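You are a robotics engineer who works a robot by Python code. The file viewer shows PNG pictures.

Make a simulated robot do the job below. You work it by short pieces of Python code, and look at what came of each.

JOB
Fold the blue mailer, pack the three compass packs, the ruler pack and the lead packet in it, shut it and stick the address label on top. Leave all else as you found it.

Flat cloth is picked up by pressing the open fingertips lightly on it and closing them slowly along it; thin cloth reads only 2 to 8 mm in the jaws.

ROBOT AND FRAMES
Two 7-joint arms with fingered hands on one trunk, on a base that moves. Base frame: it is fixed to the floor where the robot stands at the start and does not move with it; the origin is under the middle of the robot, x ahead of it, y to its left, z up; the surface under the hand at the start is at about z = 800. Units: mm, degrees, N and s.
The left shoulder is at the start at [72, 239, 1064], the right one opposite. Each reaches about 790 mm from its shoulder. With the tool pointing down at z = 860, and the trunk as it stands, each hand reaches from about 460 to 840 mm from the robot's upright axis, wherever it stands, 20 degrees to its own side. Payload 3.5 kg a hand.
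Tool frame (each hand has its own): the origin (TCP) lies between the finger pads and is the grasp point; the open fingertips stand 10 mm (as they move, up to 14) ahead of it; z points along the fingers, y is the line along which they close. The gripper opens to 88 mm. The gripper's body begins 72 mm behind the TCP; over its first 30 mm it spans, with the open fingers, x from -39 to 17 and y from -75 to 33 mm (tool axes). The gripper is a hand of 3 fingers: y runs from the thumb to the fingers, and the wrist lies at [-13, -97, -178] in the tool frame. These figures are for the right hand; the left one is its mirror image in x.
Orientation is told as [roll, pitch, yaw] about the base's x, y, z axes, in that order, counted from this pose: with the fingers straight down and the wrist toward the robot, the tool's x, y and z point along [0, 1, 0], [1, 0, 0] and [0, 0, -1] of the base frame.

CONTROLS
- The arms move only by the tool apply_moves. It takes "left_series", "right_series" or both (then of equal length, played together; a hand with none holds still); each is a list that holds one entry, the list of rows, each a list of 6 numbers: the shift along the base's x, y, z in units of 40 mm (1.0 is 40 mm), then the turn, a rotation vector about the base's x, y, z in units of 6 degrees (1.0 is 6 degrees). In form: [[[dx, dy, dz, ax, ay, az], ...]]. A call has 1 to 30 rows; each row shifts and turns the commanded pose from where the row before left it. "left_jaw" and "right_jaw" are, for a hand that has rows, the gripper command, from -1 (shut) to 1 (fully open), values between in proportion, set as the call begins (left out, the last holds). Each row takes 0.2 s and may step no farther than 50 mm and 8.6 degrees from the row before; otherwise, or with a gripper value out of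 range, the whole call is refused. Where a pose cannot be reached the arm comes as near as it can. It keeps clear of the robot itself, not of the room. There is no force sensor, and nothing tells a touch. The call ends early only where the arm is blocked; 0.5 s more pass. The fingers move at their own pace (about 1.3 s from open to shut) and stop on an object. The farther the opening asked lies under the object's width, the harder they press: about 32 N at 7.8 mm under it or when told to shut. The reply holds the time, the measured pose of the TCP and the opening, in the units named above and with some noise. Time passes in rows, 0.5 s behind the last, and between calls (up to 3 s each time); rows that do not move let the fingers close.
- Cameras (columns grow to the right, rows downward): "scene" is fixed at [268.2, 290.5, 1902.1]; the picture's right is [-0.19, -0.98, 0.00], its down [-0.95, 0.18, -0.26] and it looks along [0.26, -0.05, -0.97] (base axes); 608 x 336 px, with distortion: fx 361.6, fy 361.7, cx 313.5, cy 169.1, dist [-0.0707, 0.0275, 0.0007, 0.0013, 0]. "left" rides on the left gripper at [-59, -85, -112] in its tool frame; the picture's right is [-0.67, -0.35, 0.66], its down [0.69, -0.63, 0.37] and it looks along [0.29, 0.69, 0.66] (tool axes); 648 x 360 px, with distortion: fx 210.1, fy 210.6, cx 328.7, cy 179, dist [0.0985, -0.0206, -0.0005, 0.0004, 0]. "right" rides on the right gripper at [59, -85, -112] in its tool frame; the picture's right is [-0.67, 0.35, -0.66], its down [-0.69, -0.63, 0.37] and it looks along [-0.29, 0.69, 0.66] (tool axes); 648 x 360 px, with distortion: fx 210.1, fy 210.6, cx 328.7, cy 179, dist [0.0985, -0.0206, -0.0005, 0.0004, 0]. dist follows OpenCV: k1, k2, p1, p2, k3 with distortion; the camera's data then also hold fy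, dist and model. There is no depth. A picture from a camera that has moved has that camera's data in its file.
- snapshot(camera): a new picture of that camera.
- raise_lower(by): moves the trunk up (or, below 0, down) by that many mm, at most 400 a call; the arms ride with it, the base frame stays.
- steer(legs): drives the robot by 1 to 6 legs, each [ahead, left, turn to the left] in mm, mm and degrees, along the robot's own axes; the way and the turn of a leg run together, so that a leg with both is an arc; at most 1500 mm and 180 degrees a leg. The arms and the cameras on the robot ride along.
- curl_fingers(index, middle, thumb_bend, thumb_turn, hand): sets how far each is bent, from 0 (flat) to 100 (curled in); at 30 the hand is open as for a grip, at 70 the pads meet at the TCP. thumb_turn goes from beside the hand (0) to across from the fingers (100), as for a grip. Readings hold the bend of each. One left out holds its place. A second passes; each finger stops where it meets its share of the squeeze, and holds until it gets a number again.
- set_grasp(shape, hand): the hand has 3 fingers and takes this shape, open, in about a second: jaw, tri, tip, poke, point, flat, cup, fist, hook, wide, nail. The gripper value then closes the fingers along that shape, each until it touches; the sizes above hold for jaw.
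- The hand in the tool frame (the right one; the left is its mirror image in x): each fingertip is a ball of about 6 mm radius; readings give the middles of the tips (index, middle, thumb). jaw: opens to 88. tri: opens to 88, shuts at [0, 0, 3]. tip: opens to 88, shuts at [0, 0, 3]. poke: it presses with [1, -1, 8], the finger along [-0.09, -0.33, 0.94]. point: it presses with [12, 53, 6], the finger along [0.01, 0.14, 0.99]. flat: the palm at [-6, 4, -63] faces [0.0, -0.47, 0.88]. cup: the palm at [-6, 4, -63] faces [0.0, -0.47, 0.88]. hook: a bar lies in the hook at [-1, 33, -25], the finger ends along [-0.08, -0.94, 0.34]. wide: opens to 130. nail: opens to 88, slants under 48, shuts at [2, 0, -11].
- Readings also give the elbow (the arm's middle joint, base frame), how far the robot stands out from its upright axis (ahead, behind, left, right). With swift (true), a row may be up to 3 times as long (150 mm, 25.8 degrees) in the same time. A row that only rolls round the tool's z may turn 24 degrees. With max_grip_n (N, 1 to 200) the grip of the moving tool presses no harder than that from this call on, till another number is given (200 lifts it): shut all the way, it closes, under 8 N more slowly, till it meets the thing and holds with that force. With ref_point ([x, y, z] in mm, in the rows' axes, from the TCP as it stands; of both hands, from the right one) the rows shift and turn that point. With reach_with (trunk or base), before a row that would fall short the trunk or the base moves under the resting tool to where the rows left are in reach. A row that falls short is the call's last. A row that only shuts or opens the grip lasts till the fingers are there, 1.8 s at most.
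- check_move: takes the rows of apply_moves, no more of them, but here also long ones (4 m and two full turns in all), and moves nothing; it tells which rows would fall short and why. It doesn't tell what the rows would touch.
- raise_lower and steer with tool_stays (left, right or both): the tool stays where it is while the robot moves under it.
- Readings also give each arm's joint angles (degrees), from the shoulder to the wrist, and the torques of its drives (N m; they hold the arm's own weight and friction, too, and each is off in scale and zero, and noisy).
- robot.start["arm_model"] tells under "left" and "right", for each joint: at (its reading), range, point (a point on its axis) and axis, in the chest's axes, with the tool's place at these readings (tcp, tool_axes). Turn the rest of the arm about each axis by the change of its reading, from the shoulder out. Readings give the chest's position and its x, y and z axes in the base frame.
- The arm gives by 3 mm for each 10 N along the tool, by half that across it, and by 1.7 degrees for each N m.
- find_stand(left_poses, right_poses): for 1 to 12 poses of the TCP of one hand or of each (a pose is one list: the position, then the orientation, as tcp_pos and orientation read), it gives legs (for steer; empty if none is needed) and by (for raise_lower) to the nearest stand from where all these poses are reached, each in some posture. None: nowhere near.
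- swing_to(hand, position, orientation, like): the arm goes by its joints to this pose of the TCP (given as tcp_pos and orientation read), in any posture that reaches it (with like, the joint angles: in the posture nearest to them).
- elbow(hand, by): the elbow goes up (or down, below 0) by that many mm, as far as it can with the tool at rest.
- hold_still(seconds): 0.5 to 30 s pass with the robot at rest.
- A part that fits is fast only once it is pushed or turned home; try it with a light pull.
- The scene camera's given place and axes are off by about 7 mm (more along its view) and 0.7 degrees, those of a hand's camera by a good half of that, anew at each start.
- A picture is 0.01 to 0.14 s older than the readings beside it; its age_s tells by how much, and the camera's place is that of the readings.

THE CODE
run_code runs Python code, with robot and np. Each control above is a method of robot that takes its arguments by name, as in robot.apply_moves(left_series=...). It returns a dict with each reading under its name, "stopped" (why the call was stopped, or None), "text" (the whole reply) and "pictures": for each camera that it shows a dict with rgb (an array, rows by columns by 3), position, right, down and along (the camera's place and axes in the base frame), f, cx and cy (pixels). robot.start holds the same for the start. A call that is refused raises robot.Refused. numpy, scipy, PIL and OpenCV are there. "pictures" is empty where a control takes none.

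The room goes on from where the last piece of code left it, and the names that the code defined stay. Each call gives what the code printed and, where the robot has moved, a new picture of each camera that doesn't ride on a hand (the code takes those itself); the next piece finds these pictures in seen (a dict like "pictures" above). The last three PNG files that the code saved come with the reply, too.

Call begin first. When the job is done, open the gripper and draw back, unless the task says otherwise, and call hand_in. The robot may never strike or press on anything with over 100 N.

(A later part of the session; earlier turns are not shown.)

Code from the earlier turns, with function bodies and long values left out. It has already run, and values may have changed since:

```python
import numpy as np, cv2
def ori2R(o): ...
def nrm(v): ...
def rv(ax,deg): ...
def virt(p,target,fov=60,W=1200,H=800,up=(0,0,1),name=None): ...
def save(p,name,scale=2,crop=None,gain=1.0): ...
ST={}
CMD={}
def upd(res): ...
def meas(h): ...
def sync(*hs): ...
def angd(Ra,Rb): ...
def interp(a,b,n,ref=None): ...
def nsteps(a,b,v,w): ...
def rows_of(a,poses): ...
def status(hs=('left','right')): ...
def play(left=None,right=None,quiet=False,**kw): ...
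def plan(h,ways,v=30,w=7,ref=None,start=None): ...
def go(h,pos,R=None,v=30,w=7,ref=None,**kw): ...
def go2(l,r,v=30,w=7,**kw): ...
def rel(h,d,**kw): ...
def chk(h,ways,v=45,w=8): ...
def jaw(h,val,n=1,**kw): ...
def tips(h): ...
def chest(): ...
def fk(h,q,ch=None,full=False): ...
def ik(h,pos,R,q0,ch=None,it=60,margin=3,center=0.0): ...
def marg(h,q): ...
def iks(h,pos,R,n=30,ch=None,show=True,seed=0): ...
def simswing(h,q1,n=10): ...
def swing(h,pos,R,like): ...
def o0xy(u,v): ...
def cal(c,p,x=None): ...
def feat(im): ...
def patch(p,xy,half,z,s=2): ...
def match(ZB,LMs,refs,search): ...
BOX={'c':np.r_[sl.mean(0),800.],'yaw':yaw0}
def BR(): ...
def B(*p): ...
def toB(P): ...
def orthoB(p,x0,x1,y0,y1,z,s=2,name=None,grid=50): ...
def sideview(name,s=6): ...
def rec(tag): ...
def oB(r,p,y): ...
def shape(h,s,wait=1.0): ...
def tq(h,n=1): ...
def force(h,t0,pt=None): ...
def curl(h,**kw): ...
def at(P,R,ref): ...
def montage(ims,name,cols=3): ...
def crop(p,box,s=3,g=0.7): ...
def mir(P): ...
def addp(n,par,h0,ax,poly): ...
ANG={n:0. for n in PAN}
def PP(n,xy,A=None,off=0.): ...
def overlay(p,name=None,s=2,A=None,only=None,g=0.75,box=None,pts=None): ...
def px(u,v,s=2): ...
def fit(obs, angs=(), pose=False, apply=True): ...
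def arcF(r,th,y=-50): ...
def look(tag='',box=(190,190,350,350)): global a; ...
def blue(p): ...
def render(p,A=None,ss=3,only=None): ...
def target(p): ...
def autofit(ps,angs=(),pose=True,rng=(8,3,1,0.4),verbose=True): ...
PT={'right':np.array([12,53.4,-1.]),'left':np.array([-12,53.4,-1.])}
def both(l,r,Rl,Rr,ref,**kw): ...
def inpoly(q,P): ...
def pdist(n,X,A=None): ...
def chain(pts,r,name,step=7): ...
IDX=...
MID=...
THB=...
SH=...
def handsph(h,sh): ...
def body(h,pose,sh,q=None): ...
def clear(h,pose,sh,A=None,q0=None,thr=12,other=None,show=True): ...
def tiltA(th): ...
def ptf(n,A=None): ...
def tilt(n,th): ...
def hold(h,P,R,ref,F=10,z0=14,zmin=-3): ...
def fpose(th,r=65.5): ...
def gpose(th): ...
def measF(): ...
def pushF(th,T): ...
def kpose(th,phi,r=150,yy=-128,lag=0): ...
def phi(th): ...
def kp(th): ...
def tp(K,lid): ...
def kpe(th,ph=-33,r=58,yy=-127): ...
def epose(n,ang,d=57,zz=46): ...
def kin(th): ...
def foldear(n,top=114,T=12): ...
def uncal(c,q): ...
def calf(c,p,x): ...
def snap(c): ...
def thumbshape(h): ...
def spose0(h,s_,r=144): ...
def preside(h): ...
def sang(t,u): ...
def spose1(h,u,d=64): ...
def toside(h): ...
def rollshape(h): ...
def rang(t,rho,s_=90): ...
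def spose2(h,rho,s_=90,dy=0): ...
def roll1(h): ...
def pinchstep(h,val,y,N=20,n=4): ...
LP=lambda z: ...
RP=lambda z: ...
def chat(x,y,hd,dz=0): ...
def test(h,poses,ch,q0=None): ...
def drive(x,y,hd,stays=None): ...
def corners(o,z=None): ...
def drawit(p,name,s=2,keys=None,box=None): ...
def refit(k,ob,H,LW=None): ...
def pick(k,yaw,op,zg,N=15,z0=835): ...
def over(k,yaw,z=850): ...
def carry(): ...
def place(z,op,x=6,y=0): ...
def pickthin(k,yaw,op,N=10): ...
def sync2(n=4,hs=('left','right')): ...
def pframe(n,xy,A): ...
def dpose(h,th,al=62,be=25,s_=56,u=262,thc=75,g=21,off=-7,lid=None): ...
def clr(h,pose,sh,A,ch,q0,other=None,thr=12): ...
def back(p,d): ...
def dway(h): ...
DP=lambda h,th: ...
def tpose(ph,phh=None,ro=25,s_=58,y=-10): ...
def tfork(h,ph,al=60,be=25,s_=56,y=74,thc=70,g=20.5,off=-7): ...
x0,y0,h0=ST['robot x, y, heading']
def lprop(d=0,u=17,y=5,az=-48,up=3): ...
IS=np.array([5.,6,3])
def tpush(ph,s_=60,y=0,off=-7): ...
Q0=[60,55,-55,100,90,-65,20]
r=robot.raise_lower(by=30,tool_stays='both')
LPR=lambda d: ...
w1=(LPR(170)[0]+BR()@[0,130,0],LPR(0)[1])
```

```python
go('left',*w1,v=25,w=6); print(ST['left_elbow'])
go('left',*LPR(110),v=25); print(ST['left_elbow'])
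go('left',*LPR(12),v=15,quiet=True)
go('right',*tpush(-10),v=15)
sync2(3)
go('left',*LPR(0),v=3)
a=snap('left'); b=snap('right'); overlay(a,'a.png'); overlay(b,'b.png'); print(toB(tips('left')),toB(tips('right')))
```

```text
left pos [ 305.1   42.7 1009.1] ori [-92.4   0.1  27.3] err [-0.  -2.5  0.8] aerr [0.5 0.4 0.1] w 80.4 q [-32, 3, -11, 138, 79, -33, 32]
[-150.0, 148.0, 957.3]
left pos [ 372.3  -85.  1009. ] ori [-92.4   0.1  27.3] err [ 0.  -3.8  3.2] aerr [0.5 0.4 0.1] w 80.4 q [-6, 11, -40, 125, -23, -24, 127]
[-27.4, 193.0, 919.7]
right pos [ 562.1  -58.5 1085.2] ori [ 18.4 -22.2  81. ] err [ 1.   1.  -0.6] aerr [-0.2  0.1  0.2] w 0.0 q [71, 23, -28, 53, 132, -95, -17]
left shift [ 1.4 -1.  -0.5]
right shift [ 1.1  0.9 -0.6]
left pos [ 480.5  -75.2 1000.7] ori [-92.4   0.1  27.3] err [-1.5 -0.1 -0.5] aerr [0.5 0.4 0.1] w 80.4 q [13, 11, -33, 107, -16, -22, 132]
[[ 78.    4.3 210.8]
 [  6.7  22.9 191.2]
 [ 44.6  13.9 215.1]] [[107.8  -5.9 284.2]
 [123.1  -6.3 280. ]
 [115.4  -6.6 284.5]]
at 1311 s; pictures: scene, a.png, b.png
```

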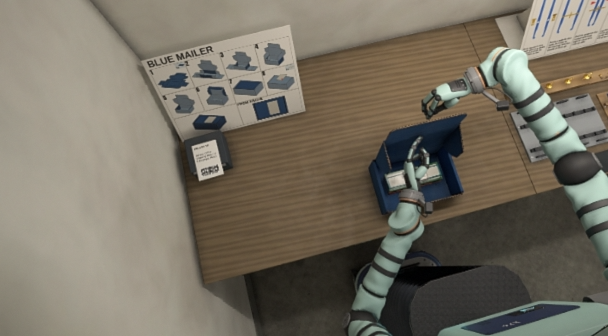

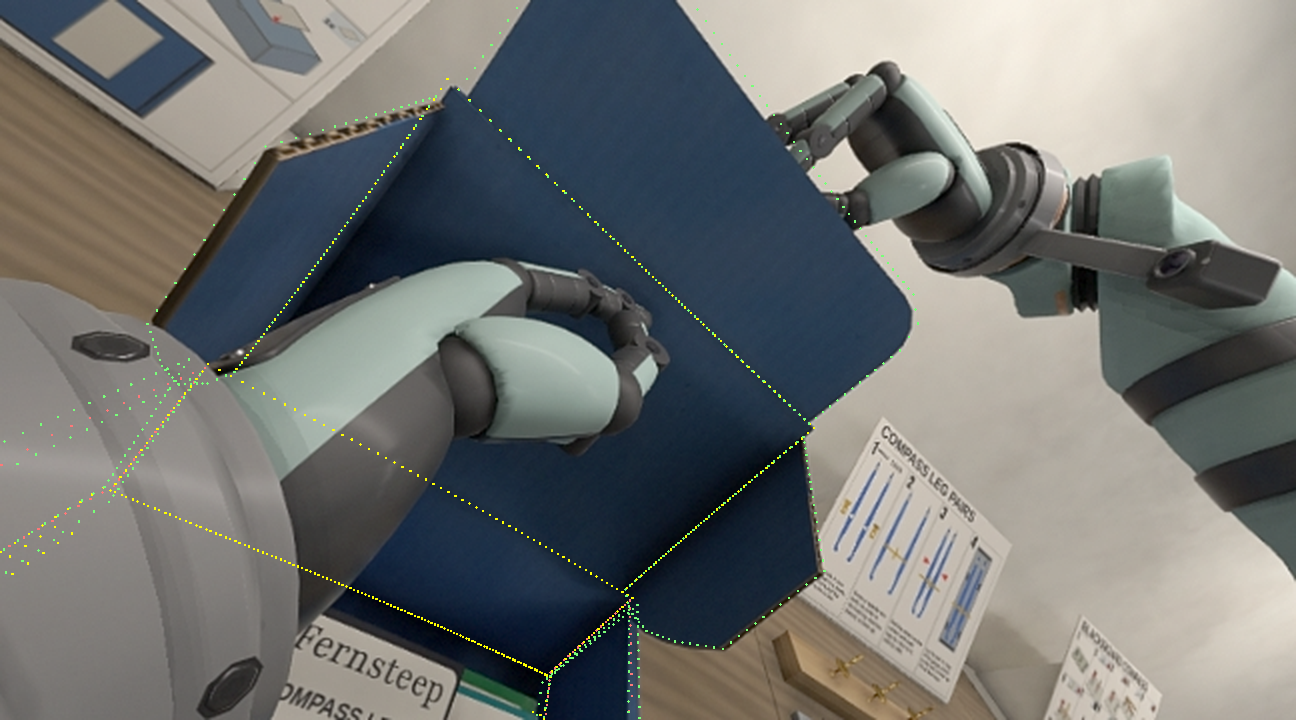

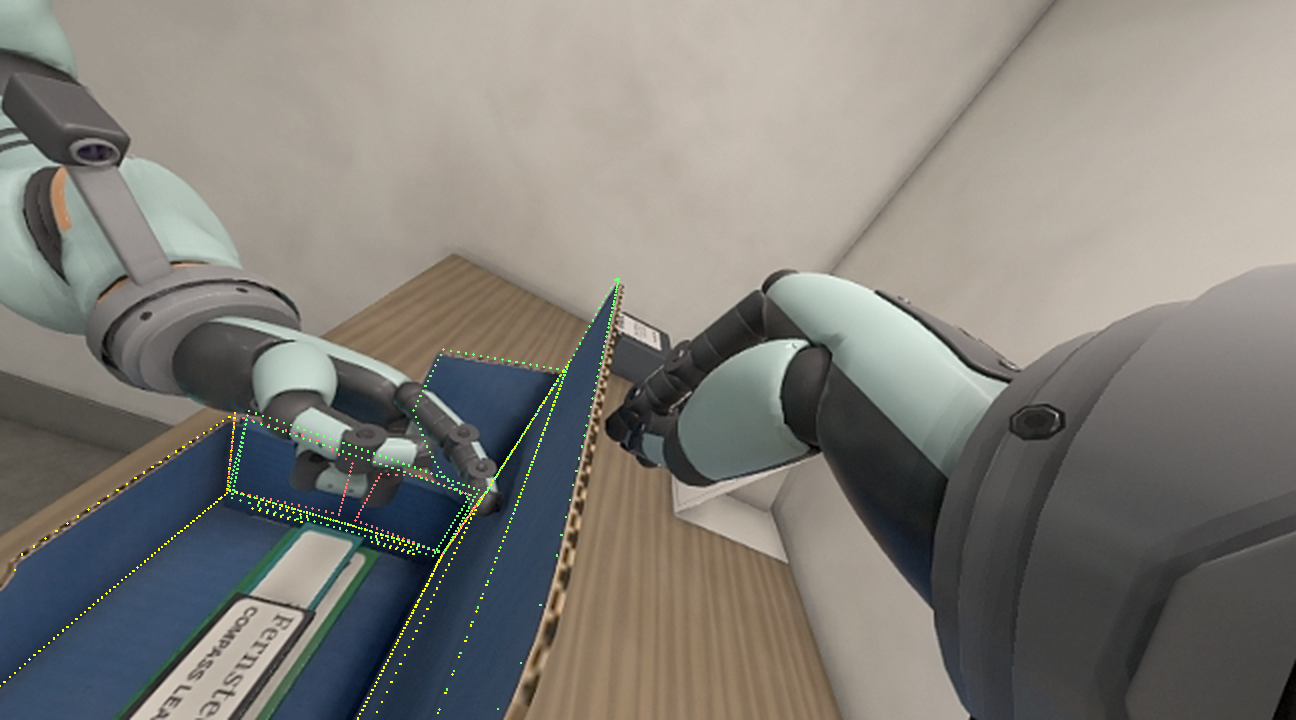

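```python
t0=tq('right'); tl0=tq('left')
play(right=[tpush(t,y=5) for t in np.arange(-8,50.1,2.)]); print(force('right',t0),force('left',tl0),toB(tips('left'))[0],toB(tips('right'))[0])
A={**ANG,'T':50}
a=snap('left'); b=snap('right'); overlay(a,'a.png',A=A); overlay(b,'b.png',A=A)
```

```text
right pos [ 500.7  -58.  1077.7] ori [ -2.9 -17.3  89. ] err [-1.  -0.3  1. ] aerr [ 0.1 -0.4 -0.1] w 0.0 q [60, 31, -31, 90, 111, -84, -10]
[3.  0.4 2.1] [-4.6 -0.6 -2. ] [ 79.2   5.  214.2] [ 47.1  -2.1 274.9]
at 1318 s; pictures: scene, a.png, b.png
```

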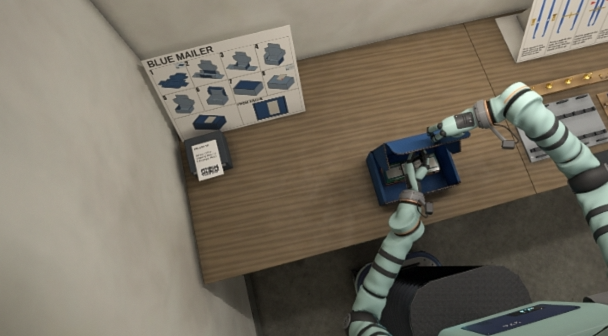

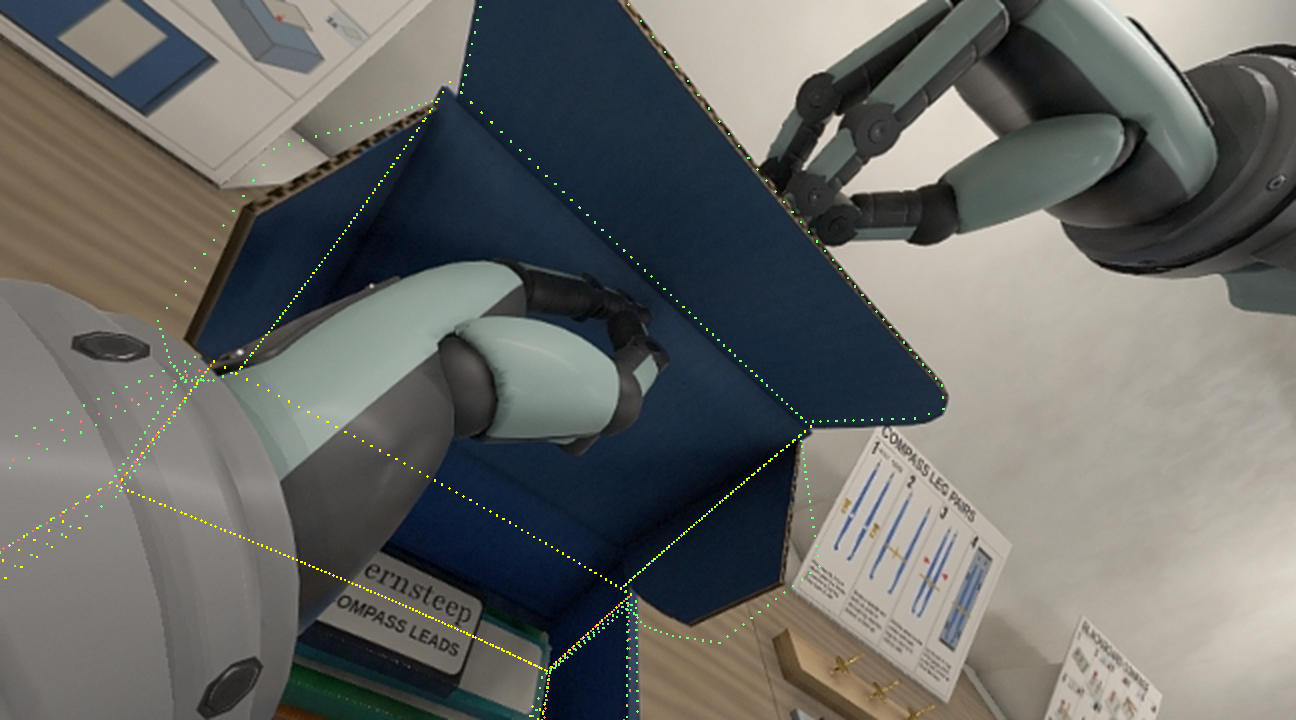

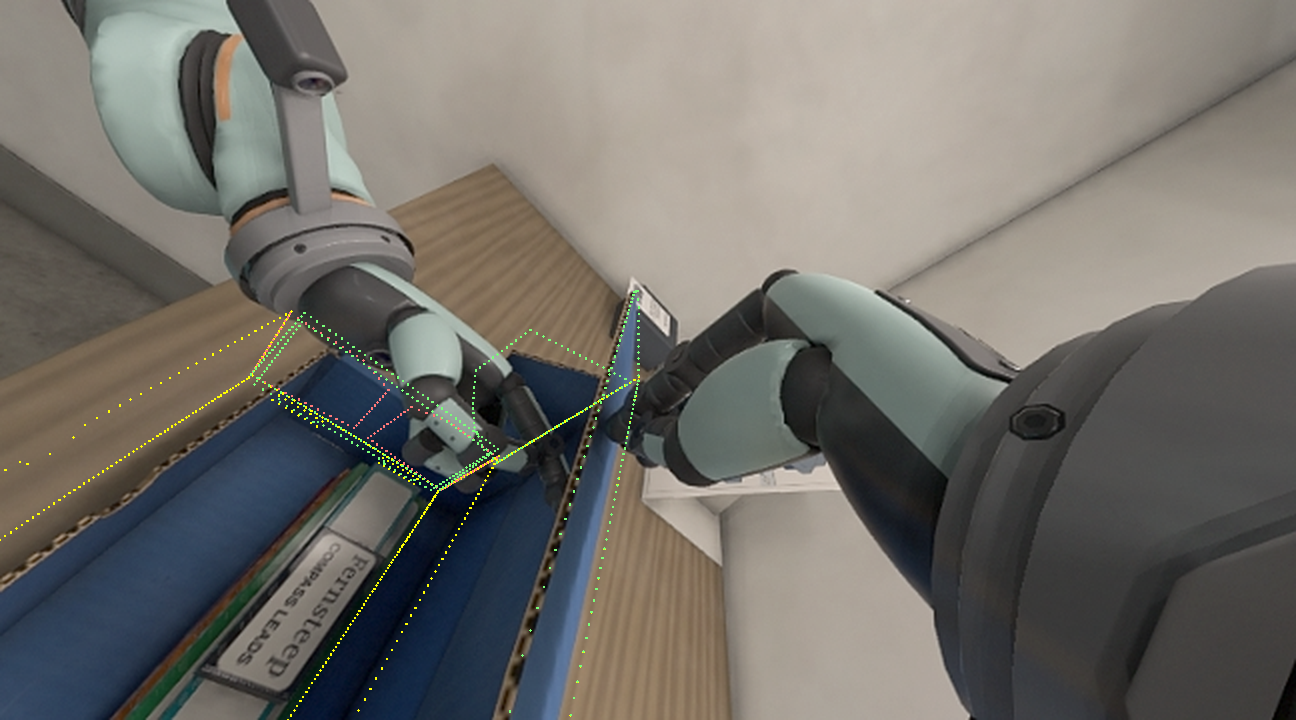

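```python
s=snap('scene'); c0=BOX['c'].copy()
BOX['c']=B(32,0,0); ANG['lid']=13.5; ANG['T']=38
autofit([s],['lid','T'],rng=(4,2,1,0.4))
autofit([a,b,s],['lid','T'],rng=(2,1,0.4))
overlay(a,'a.png'); overlay(b,'b.png'); overlay(s,'c.png',s=4,box=(320,80,520,240))
```

```text
box [479.3 -55.9 800. ] 5.02 d [-1.  1.  0.] 1.80 {'lid': 13.9, 'T': 34.8} cost 358->319
box [480.3 -57.9 800. ] 3.34 d [ 1. -2.  0.] -1.68 {'lid': 14.3, 'T': 35.8} cost 5645->3773
at 1318 s; pictures: a.png, b.png, c.png
```

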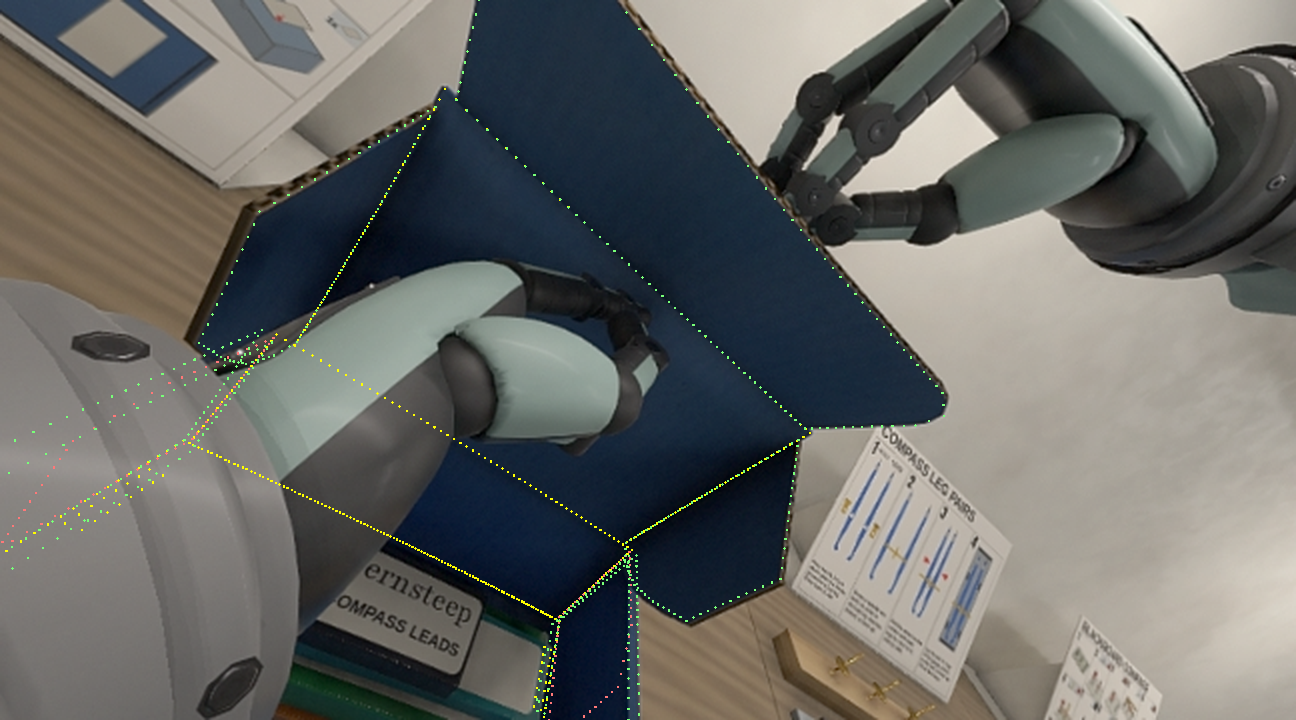

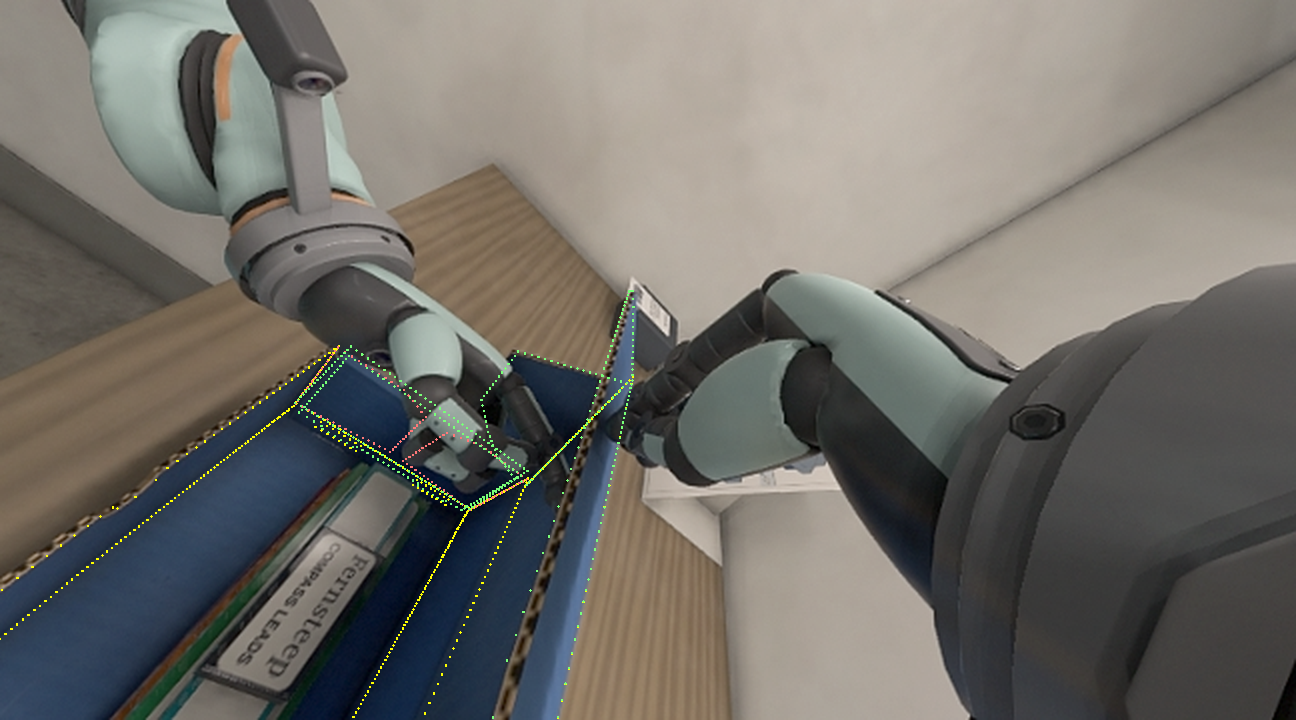

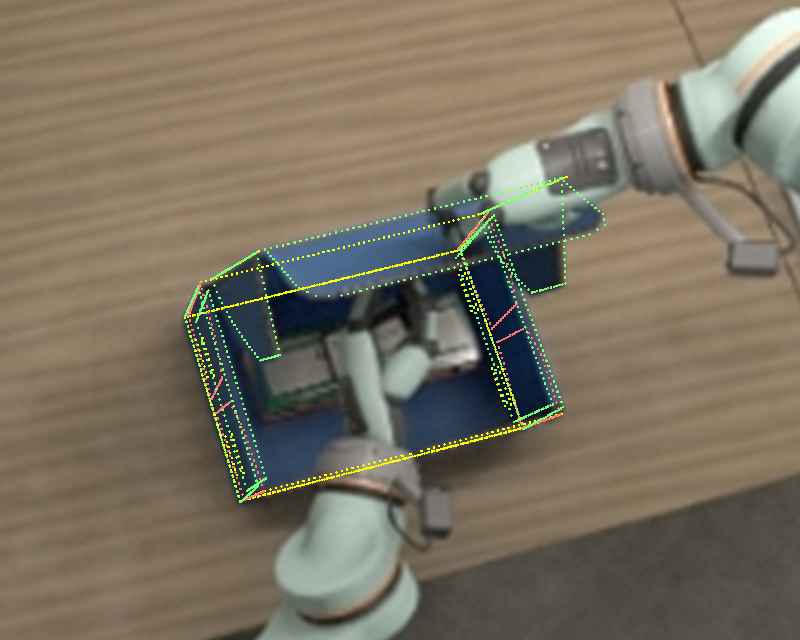

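```python
print(toB(tips('left'))[0], PP('lid',(306.7-15,5),{},7))
L_=[];R_=[]
seq=[(14.3,t) for t in np.arange(38,62.1,2)]+list(zip(np.linspace(14,3,16),np.linspace(63.5,88,16)))
for li,ph in seq:
    ANG['lid']=li; L_.append(lprop(0,az=-66,u=17,y=4)); R_.append(tpush(ph+0,y=5)[0:1]+(tpush(ph+li)[1],))
R_=[]
for li,ph in seq:
    ANG['lid']=li; R_.append(at(B(PP('T',(306.7+60,5),{'T':ph},-7)),tpush(ph+li-1)[1],IS))
print(toB(L_[0][0])-toB(CMD['left'][0]),toB(R_[0][0])-toB(CMD['right'][0]))
play(left=L_,right=R_); print(force('right',t0),force('left',tl0),toB(tips('left'))[0],toB(tips('right'))[0])
ANG['T']=88
a=snap('left'); b=snap('right'); s=snap('scene')
autofit([a,b,s],['lid','T'],rng=(4,2,1,0.4))
overlay(a,'a.png'); overlay(b,'b.png')
```

```text
[ 47.3   5.9 214.2] [ 49.7   5.  211.1]
[ 1.3 -2.  -3.9] [-3.8 -0.9 -3.4]
left pos [ 507.7  -76.8 1003.2] ori [-92.4   0.1  27.4] err [-1.7 -1.3  2.2] aerr [0.5 0.4 0.1] w 0.1 q [17, 10, -31, 102, -15, -20, 131]
right pos [ 506.7  -58.1 1043.4] ori [-12.2  -5.9  89.5] err [-1.1 -0.1  0.7] aerr [-0.  -0.2 -0. ] w 0.0 q [61, 31, -38, 93, 98, -84, -7]
[-2.1 -0.5  3.4] [-1.6 -0.9 -0.9] [ 74.8   2.4 214.7] [ 22.3  -3.  240.2]
box [484.3 -58.9 800. ] 3.04 d [ 4. -1.  0.] -0.30 {'lid': np.float64(4.0), 'T': 85.4} cost 6076->4267
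at 1324 s; pictures: scene, a.png, b.png
```

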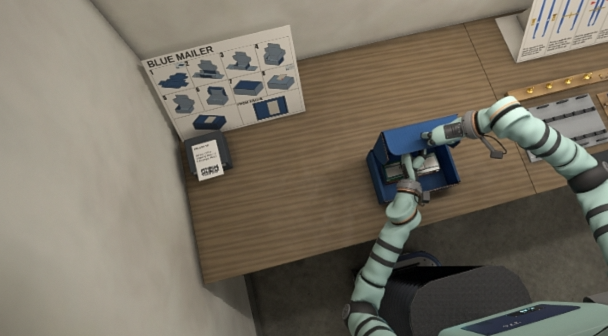

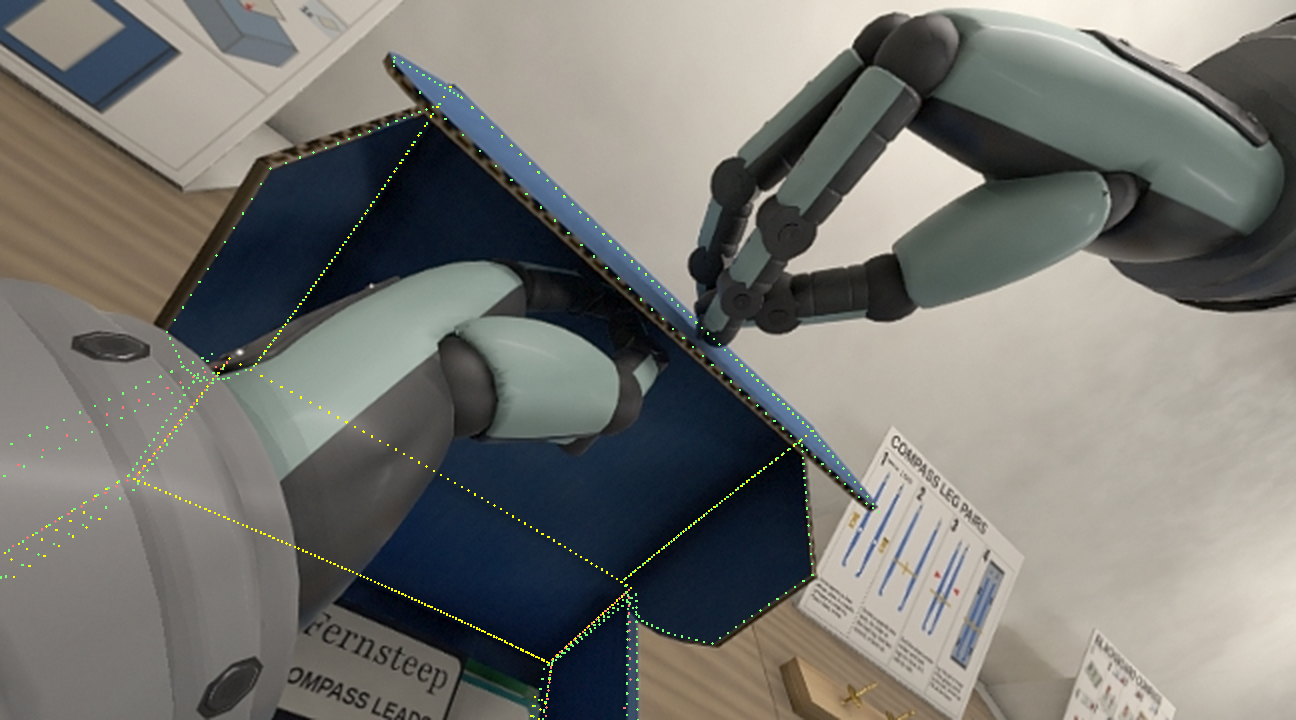

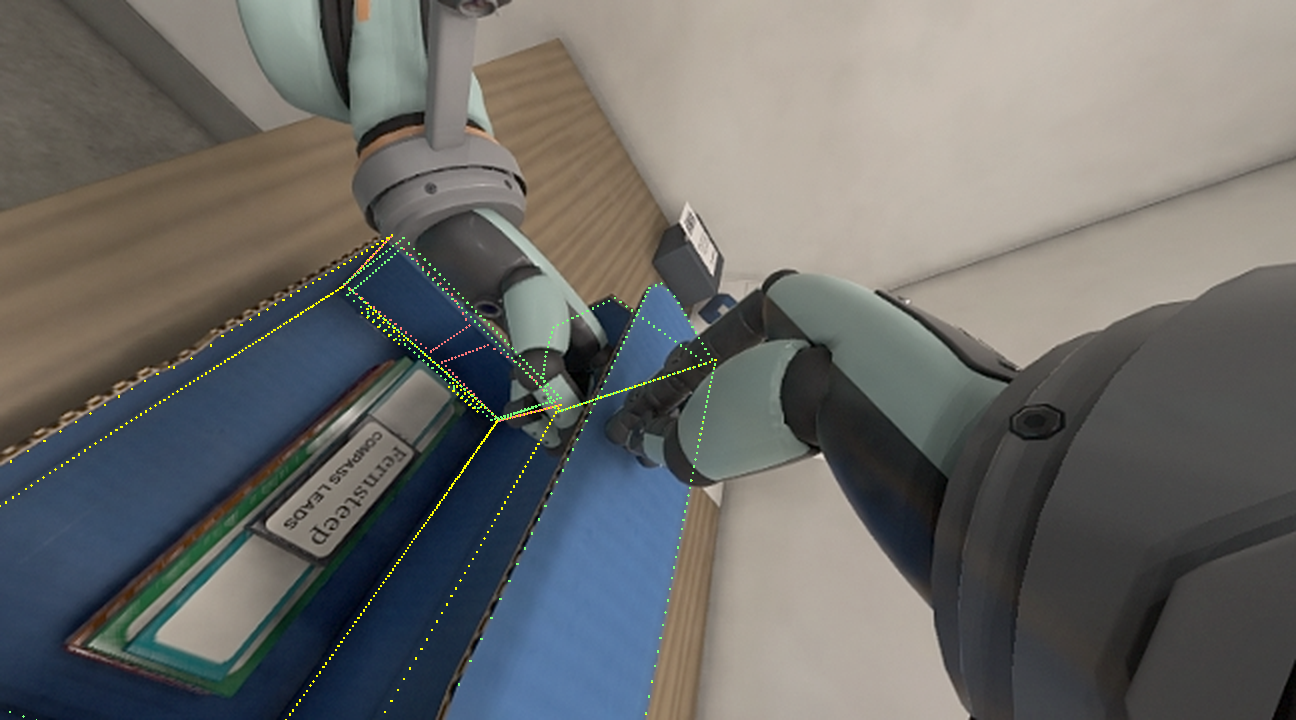

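```python
upd(robot.hold_still(seconds=8)); print(force('right',t0),force('left',tl0))
play(right=[at(B(PP('T',(306.7+60,5),{'T':ph},-7)),CMD['right'][1],IS) for ph in np.arange(83,48,-3.)],quiet=True); print(force('right',t0))
go('right',CMD['right'][0]+BR()@[0,-40,35],quiet=True)
go('left',*LPR(120),v=20,quiet=True)
go('left',LPR(150)[0]+BR()@[0,150,0],LPR(0)[1],v=25)
go('left',B(-60,270,215),oB(0,5,-70),v=20,w=6)
go('right',B(-20,-230,290),oB(0,0,75),quiet=True); go('right',B(-60,-270,215),oB(0,5,70))
ANG['T']=66
a=snap('left'); b=snap('right'); s=snap('scene')
autofit([a,b,s],['lid','T','K'],rng=(4,2,1,0.4))
overlay(a,'a.png'); overlay(b,'b.png'); overlay(s,'c.png',s=4,box=(320,80,520,240))
```

```text
[-2.4  0.2  2.3] [-1.4  0.7 -0.3]
[-2.3 -0.2 -0.1]
left pos [ 353.    66.8 1002.8] ori [-92.4   0.1  27.3] err [-0.2  0.7  3.5] aerr [0.5 0.4 0.3] w 80.6 q [-15, 35, -22, 131, -13, -8, 132]
left pos [ 409.7  205.8 1017.1] ori [  0.4   4.8 -66.4] err [-0.4 -1.7  2.1] aerr [-0.  -0.4  0.5] w 80.6 q [68, 86, -69, 112, -84, 60, 126]
right pos [ 435.6 -331.7 1015.7] ori [-0.3  5.  73.1] err [-3.1  0.   0.7] aerr [-0.1 -0.3  0.1] w 0.0 q [35, 70, -22, 111, 121, -90, -5]
box [483.3 -57.3 800. ] 3.34 d [-1.   1.6  0. ] 0.30 {'lid': np.float64(3.0), 'T': 66.4, 'K': 86.6} cost 1658->1549
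at 1348 s; pictures: scene, a.png, b.png, c.png
```

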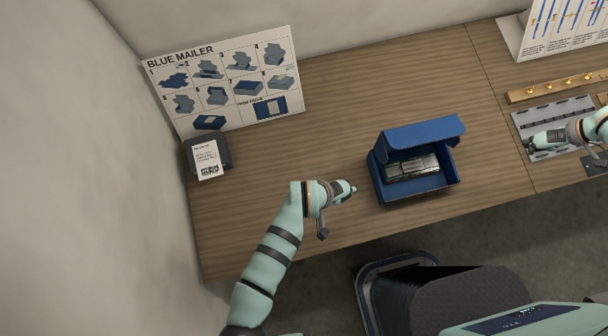

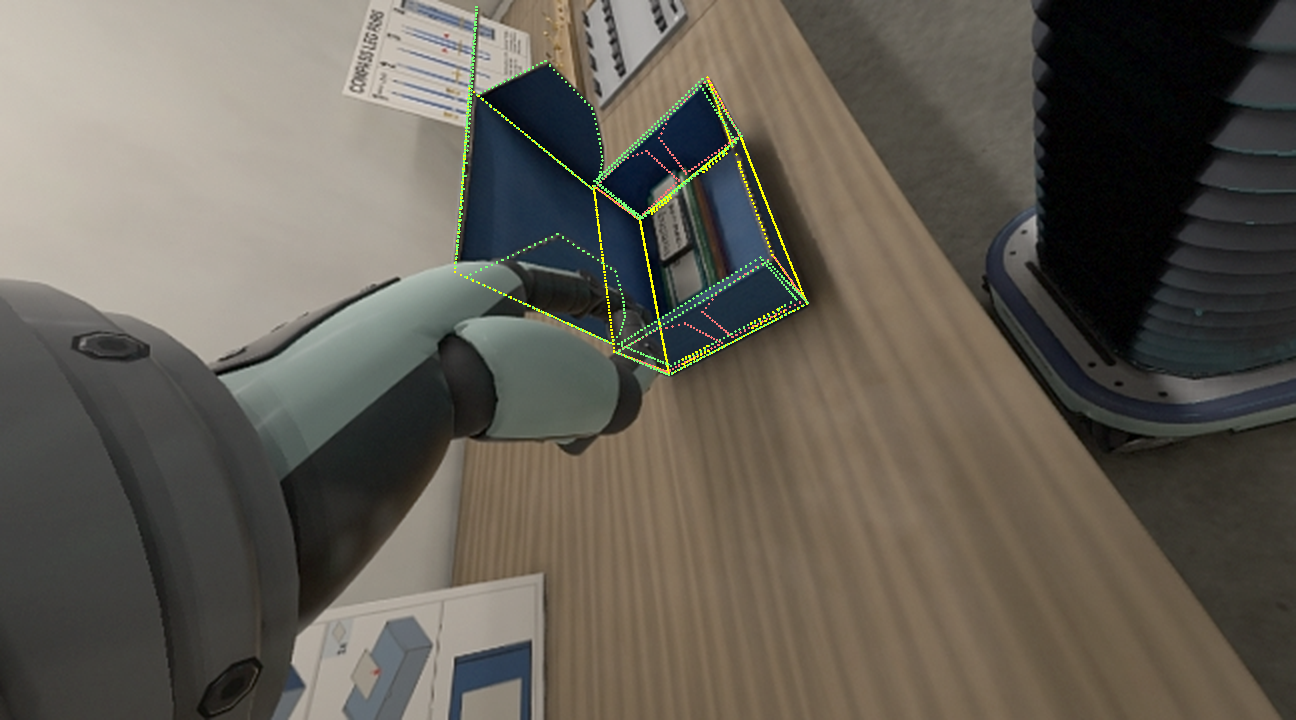

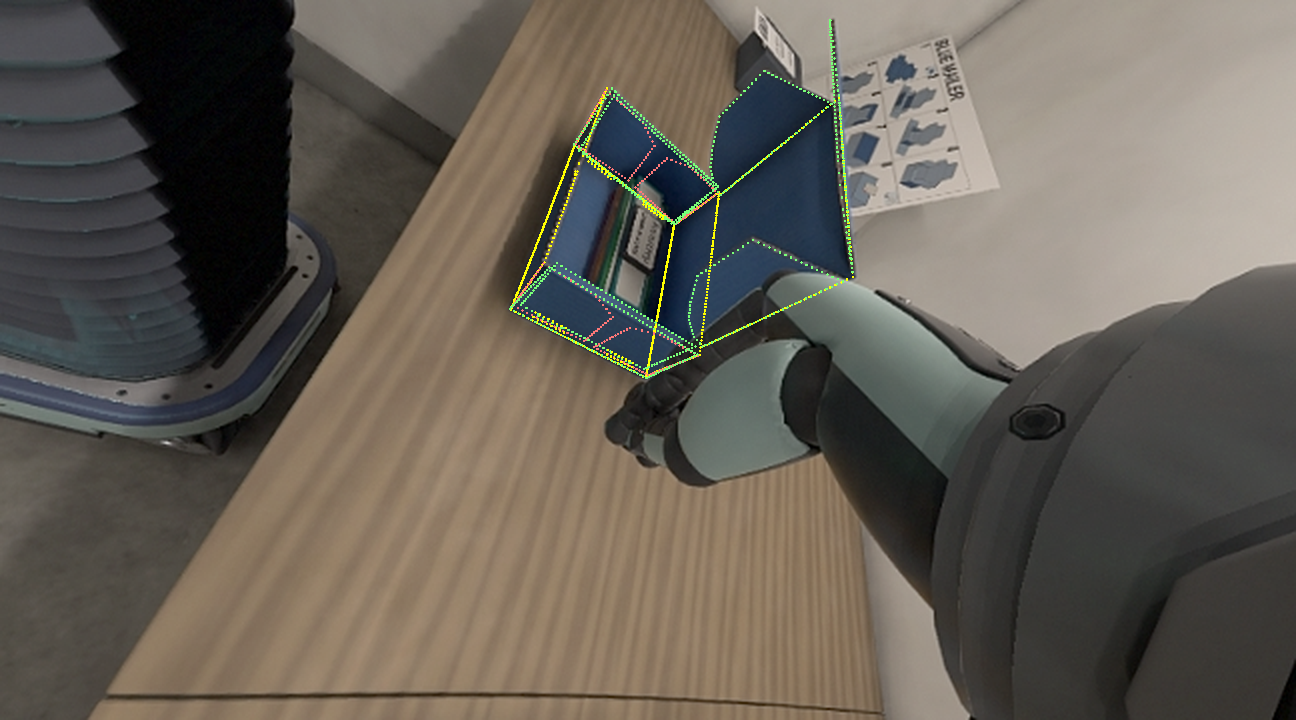

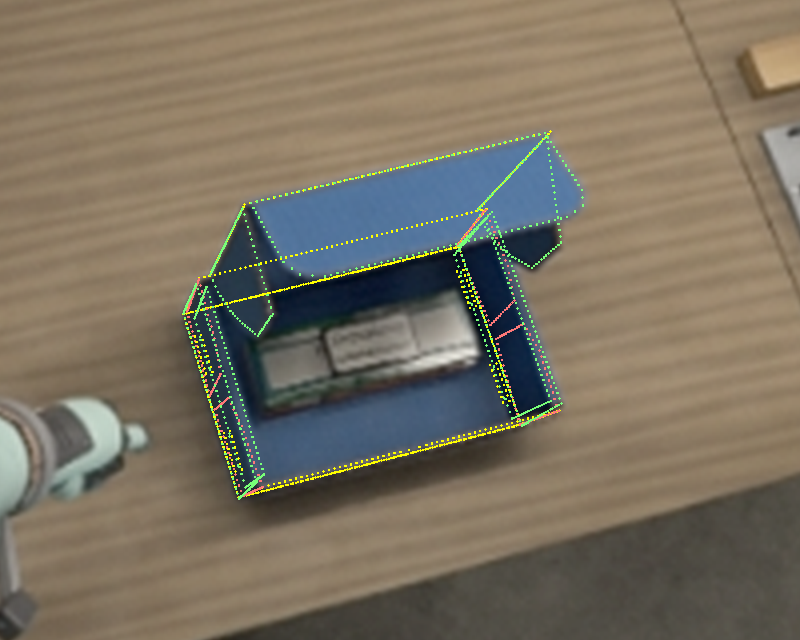

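```python
from scipy.optimize import brentq
SH['j58']=([(8,24,-65),(7,36,-26),(6,37,-8),(5,35,3)],[(-9,24,-65),(-9,43,-31),(-9,40,-9),(-9,35,3)],[(3,-40,-42),(1,-40,-13),(0,-35,3)])
IDX['j58'],MID['j58'],THB['j58']=SH['j58']; SH['j58']=('j58',)*3; SH['j58o']=('j58','j58','wide')
THc=np.array([0,-35.,3]); FGc=np.array([[5,35.,3],[-9,35,3]])
def cR(p,ro=15): return BR()@rv([0,1,0],-p)@ori2R([ro,0,0])
def fgap(pose,li):
    o,_,_,nn=pframe('lid',(250,0),{'lid':li}); X=toB(pose[0]+FGc@pose[1].T); return (-(X-o)@nn).min()
def cpose(li,ph,s_=43,y=12,gap=None):
    P=B(PP('T',(306.7+s_,y),{'lid':li,'T':ph},-7))
    if gap is None: gap=np.interp(li,[3,30,52],[30,17,7])
    p=brentq(lambda p:fgap(at(P,cR(p),THc),li)-gap,-45,50); p=max(p,np.interp(li,[3,50],[0,3]))
    return at(P,cR(p),THc),p
phi=lambda li:np.interp(li,[3,30,52,66,72],[66,86,103,104,101])
bstop=lambda d:at(B(PP('K',(77.5+42,32),{},-7-d)),oB(0,-15,-102),PT['left'])
c=B(-440,0,0); x0,y0,h0=ST['robot x, y, heading']; ch=chat(c[0],c[1],h0,-40); print(c)
ql,ol=clr('left',bstop(0),'point',ANG,ch,ST['left_joint angles'],thr=15)
ql,_=clr('left',(bstop(25)[0]+BR()@[0,150,30],bstop(0)[1]),'point',ANG,ch,ST['left_joint angles'],thr=15)
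for li in (3,15,30,45,52,60,66,72):
    A={**ANG,'lid':li,'T':phi(li)}; P,p=cpose(li,phi(li))
    print(li,'p %.0f gap %.0f'%(p,fgap(P,li)),'tip',PP('T',(381,0),A,0).round(0),end=' '); q,_=clr('right',P,'j58',A,ch,Q0,other=ol,thr=10)
```

```text
[ 44.1 -82.9 800. ]
l e0 m30 [69, 25, -71, 32, -69, 86, 53] el [356, 211, 1075] ymin 24 {'thumb-K': 1, 'index-K': -1, 'thenar-K': 9, 'thumb-lid': 15, 'index-lid': 3, 'thenar-lid': 11, 'palm-lid': 8, 'thenar-eKL': 13, 'thenar-dL': 12, 'palm-dL': 14}
l e16 m3 [73, 27, -83, 5, -67, 114, 24] el [362, 218, 1095] ymin 174 {}
Traceback (most recent call last):
  File "code140", line 19, in <module>
    A={**ANG,'lid':li,'T':phi(li)}; P,p=cpose(li,phi(li))
                                        ~~~~~^^^^^^^^^^^^
  File "code140", line 11, in cpose
    p=brentq(lambda p:fgap(at(P,cR(p),THc),li)-gap,-45,50); p=max(p,np.interp(li,[3,50],[0,3]))
ValueError: f(a) and f(b) must have different signs
at 1348 s; pictures: none, as the robot has not moved
```

```python
def cpose(li,ph,s_=43,y=18,gap=7):
    P=B(PP('T',(306.7+s_,y),{'lid':li,'T':ph},-7))
    pm=np.interp(li,[3,30,52],[0,-2,-8]); ps=np.arange(50,pm-.01,-.25)
    p=pm
    if li>40:
        for pp in ps:
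            if fgap(at(P,cR(pp),THc),li)<=gap: p=pp; break
    return at(P,cR(p),THc),p
bstop=lambda d:at(B(PP('K',(77.5+40,40),{},-7-d)),BR()@rv([0,1,0],8)@ori2R([0,-18,-98]),PT['left'])
c=B(-435,0,0); ch=chat(c[0],c[1],h0,-80); print(c)
ql,ol=clr('left',bstop(0),'point',ANG,ch,ST['left_joint angles'],thr=15)
ql,_=clr('left',(bstop(20)[0]+BR()@[0,110,30],bstop(0)[1]),'point',ANG,ch,ST['left_joint angles'],thr=15)
for li in (3,15,30,40,45,52,60,66,72):
    A={**ANG,'lid':li,'T':phi(li)}; P,p=cpose(li,phi(li))
    print(li,'p %.0f gap %.0f'%(p,fgap(P,li)),'tip',PP('T',(381,0),A,0).round(0),end=' '); q,_=clr('right',P,'j58',A,ch,Q0,other=ol,thr=10)
```

```text
[ 49.1 -82.6 800. ]
l e0 m37 [69, 30, -70, 39, -66, 88, 63] el [358, 239, 1045] ymin 33 {'thumb-K': 1, 'index-K': -1, 'thenar-K': 8, 'index-lid': 8, 'thenar-lid': 14, 'palm-lid': 12, 'thumb-eKL': 12, 'thenar-eKL': 9, 'palm-dL': 15, 'thenar-SL': 13}
l e2 m9 [74, 29, -77, 11, -70, 117, 36] el [368, 225, 1064] ymin 143 {}
3 p 0 gap 34 tip [ 16.   0. 261.] r e0 m44 [91, 39, -63, 100, 90, -96, 115] el [412, -376, 1177] ymin -12 {'thumb-T': -1}
15 p -1 gap 28 tip [-22.   0. 231.] r e0 m35 [90, 40, -65, 109, 90, -98, 123] el [411, -385, 1172] ymin -12 {'thumb-T': -1}
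30 p -2 gap 18 tip [-54.   0. 185.] r e0 m28 [86, 40, -66, 116, 87, -102, 131] el [410, -389, 1152] ymin -12 {'thumb-T': -1}
40 p -5 gap 8 tip [-64.   0. 152.] r e0 m26 [83, 39, -67, 118, 86, -102, 133] el [410, -390, 1133] ymin -12 {'index-lid': 2, 'middle-lid': 0, 'thumb-T': -1}
45 p -0 gap 7 tip [-66.   0. 136.] r e0 m22 [78, 37, -65, 122, 80, -108, 136] el [407, -388, 1103] ymin -12 {'index-lid': 1, 'middle-lid': -1, 'thumb-T': -1}
52 p 6 gap 7 tip [-66.   0. 114.] r e0 m18 [66, 31, -60, 126, 69, -120, 136] el [390, -381, 1036] ymin -12 {'index-lid': 1, 'middle-lid': -1, 'thumb-T': -1}
60 p 14 gap 7 tip [-69.   0.  92.] r e0 m15 [47, 21, -53, 129, 49, -127, 122] el [332, -361, 938] ymin -12 {'index-lid': 2, 'middle-lid': -1, 'thumb-T': -1}
66 p 20 gap 7 tip [-69.   0.  76.] r e0 m14 [37, 17, -54, 130, 30, -119, 110] el [291, -356, 900] ymin -12 {'index-lid': 2, 'middle-lid': -1, 'thumb-T': -1}
72 p 26 gap 7 tip [-71.   0.  61.] r e0 m14 [31, 16, -56, 130, 14, -110, 102] el [258, -359, 878] ymin -12 {'thumb-F': 9, 'index-lid': 1, 'middle-lid': -1, 'thumb-T': -1}
at 1348 s; pictures: none, as the robot has not moved
```

```python
def cR(p,ro=20,yw=12): return BR()@rv([0,1,0],-p)@ori2R([ro,0,yw])
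c=B(-438,0,0); drive(c[0],c[1],h0,'both')
r=robot.raise_lower(by=-70,tool_stays='both'); upd(r); sync(); print(r['stopped']); sync2(3)
WB=[at(B(50,175,110),oB(0,-10,-80),PT['left']),at(B(102,140,55),oB(0,-15,-88),PT['left']),bstop(8),bstop(1.5)]
q=ST['left_joint angles']
for w in WB: q,ol=clr('left',w,'point',ANG,None,q,thr=15)
for li in (3,30,52,72):
    A={**ANG,'lid':li,'T':phi(li)}; P,p=cpose(li,phi(li))
    print(li,'p %.0f gap %.0f'%(p,fgap(P,li)),end=' '); q,_=clr('right',P,'j58',A,None,Q0,other=ol,thr=10)
go('left',*WB[0],quiet=True); go('left',*WB[1],v=20); go('left',*WB[2],v=15)
a=snap('left'); b=snap('right'); s=snap('scene'); autofit([b,s],['lid','T'],rng=(1,0.4))
overlay(a,'a.png'); overlay(b,'b.png')
```

```text
None [47.0, -84.1, 3.4] [418.0, 258.0, 594.0, 595.0]
left pos [ 408.4  206.1 1017.7] ori [  0.4   4.8 -66.4] err [0. 0. 0.] aerr [0. 0. 0.] w 80.6 q [64, 94, -68, 123, -84, 55, 131]
right pos [ 436.  -332.6 1015.8] ori [-0.4  5.  73.1] err [0. 0. 0.] aerr [0. 0. 0.] w 0.0 q [25, 76, -16, 122, 121, -84, -4]
None
left shift [ 1.2 -0.6  0.6]
right shift [-0.8  1.  -0.4]
l e0 m49 [62, 75, -64, 95, -66, 58, 97] el [252, 416, 1127] ymin 167 {}
l e0 m64 [64, 54, -66, 66, -64, 71, 73] el [318, 350, 1070] ymin 133 {}
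l e0 m41 [71, 33, -71, 43, -65, 85, 64] el [370, 250, 1048] ymin 33 {'thumb-K': 9, 'index-K': 7}
l e0 m45 [70, 35, -70, 47, -65, 83, 67] el [366, 260, 1047] ymin 33 {'thumb-K': 3, 'index-K': 1, 'thenar-K': 9, 'index-lid': 9, 'palm-lid': 14, 'thumb-eKL': 13, 'thenar-eKL': 10, 'thenar-SL': 14}
3 p 0 gap 31 r e0 m41 [88, 42, -58, 103, 88, -86, 100] el [424, -397, 1156] ymin -12 {'thumb-T': -1}
30 p -2 gap 18 r e0 m24 [81, 43, -60, 120, 82, -91, 115] el [418, -411, 1121] ymin -12 {'index-lid': 10, 'middle-lid': 10, 'thumb-T': -1}
52 p 7 gap 7 r e0 m15 [63, 35, -56, 129, 62, -103, 117] el [389, -405, 1020] ymin -12 {'index-lid': 0, 'middle-lid': -1, 'thumb-T': -1}
72 p 27 gap 7 r e0 m11 [34, 23, -55, 133, 17, -96, 91] el [275, -391, 892] ymin -12 {'thumb-F': 9, 'index-lid': 0, 'middle-lid': -1, 'thumb-T': -1}
left pos [585.8 142.2 839.8] ori [ -0.1 -15.1 -84.8] err [ 1.6  1.6 -0.4] aerr [-0.1  0.1 -0.2] w 80.6 q [63, 54, -64, 67, -66, 71, 74]
left pos [588.8  39.4 818.7] ori [ -8.6 -18.8 -91.7] err [-0.4  2.1 -1.3] aerr [0.1 0.2 0.2] w 80.6 q [70, 34, -69, 46, -66, 84, 67]
box [482.7 -57.9 800. ] 3.04 d [-0.6 -0.6  0. ] -0.30 {'lid': np.float64(3.0), 'T': 66.2} cost 692->681
at 1359 s; pictures: scene, a.png, b.png
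```

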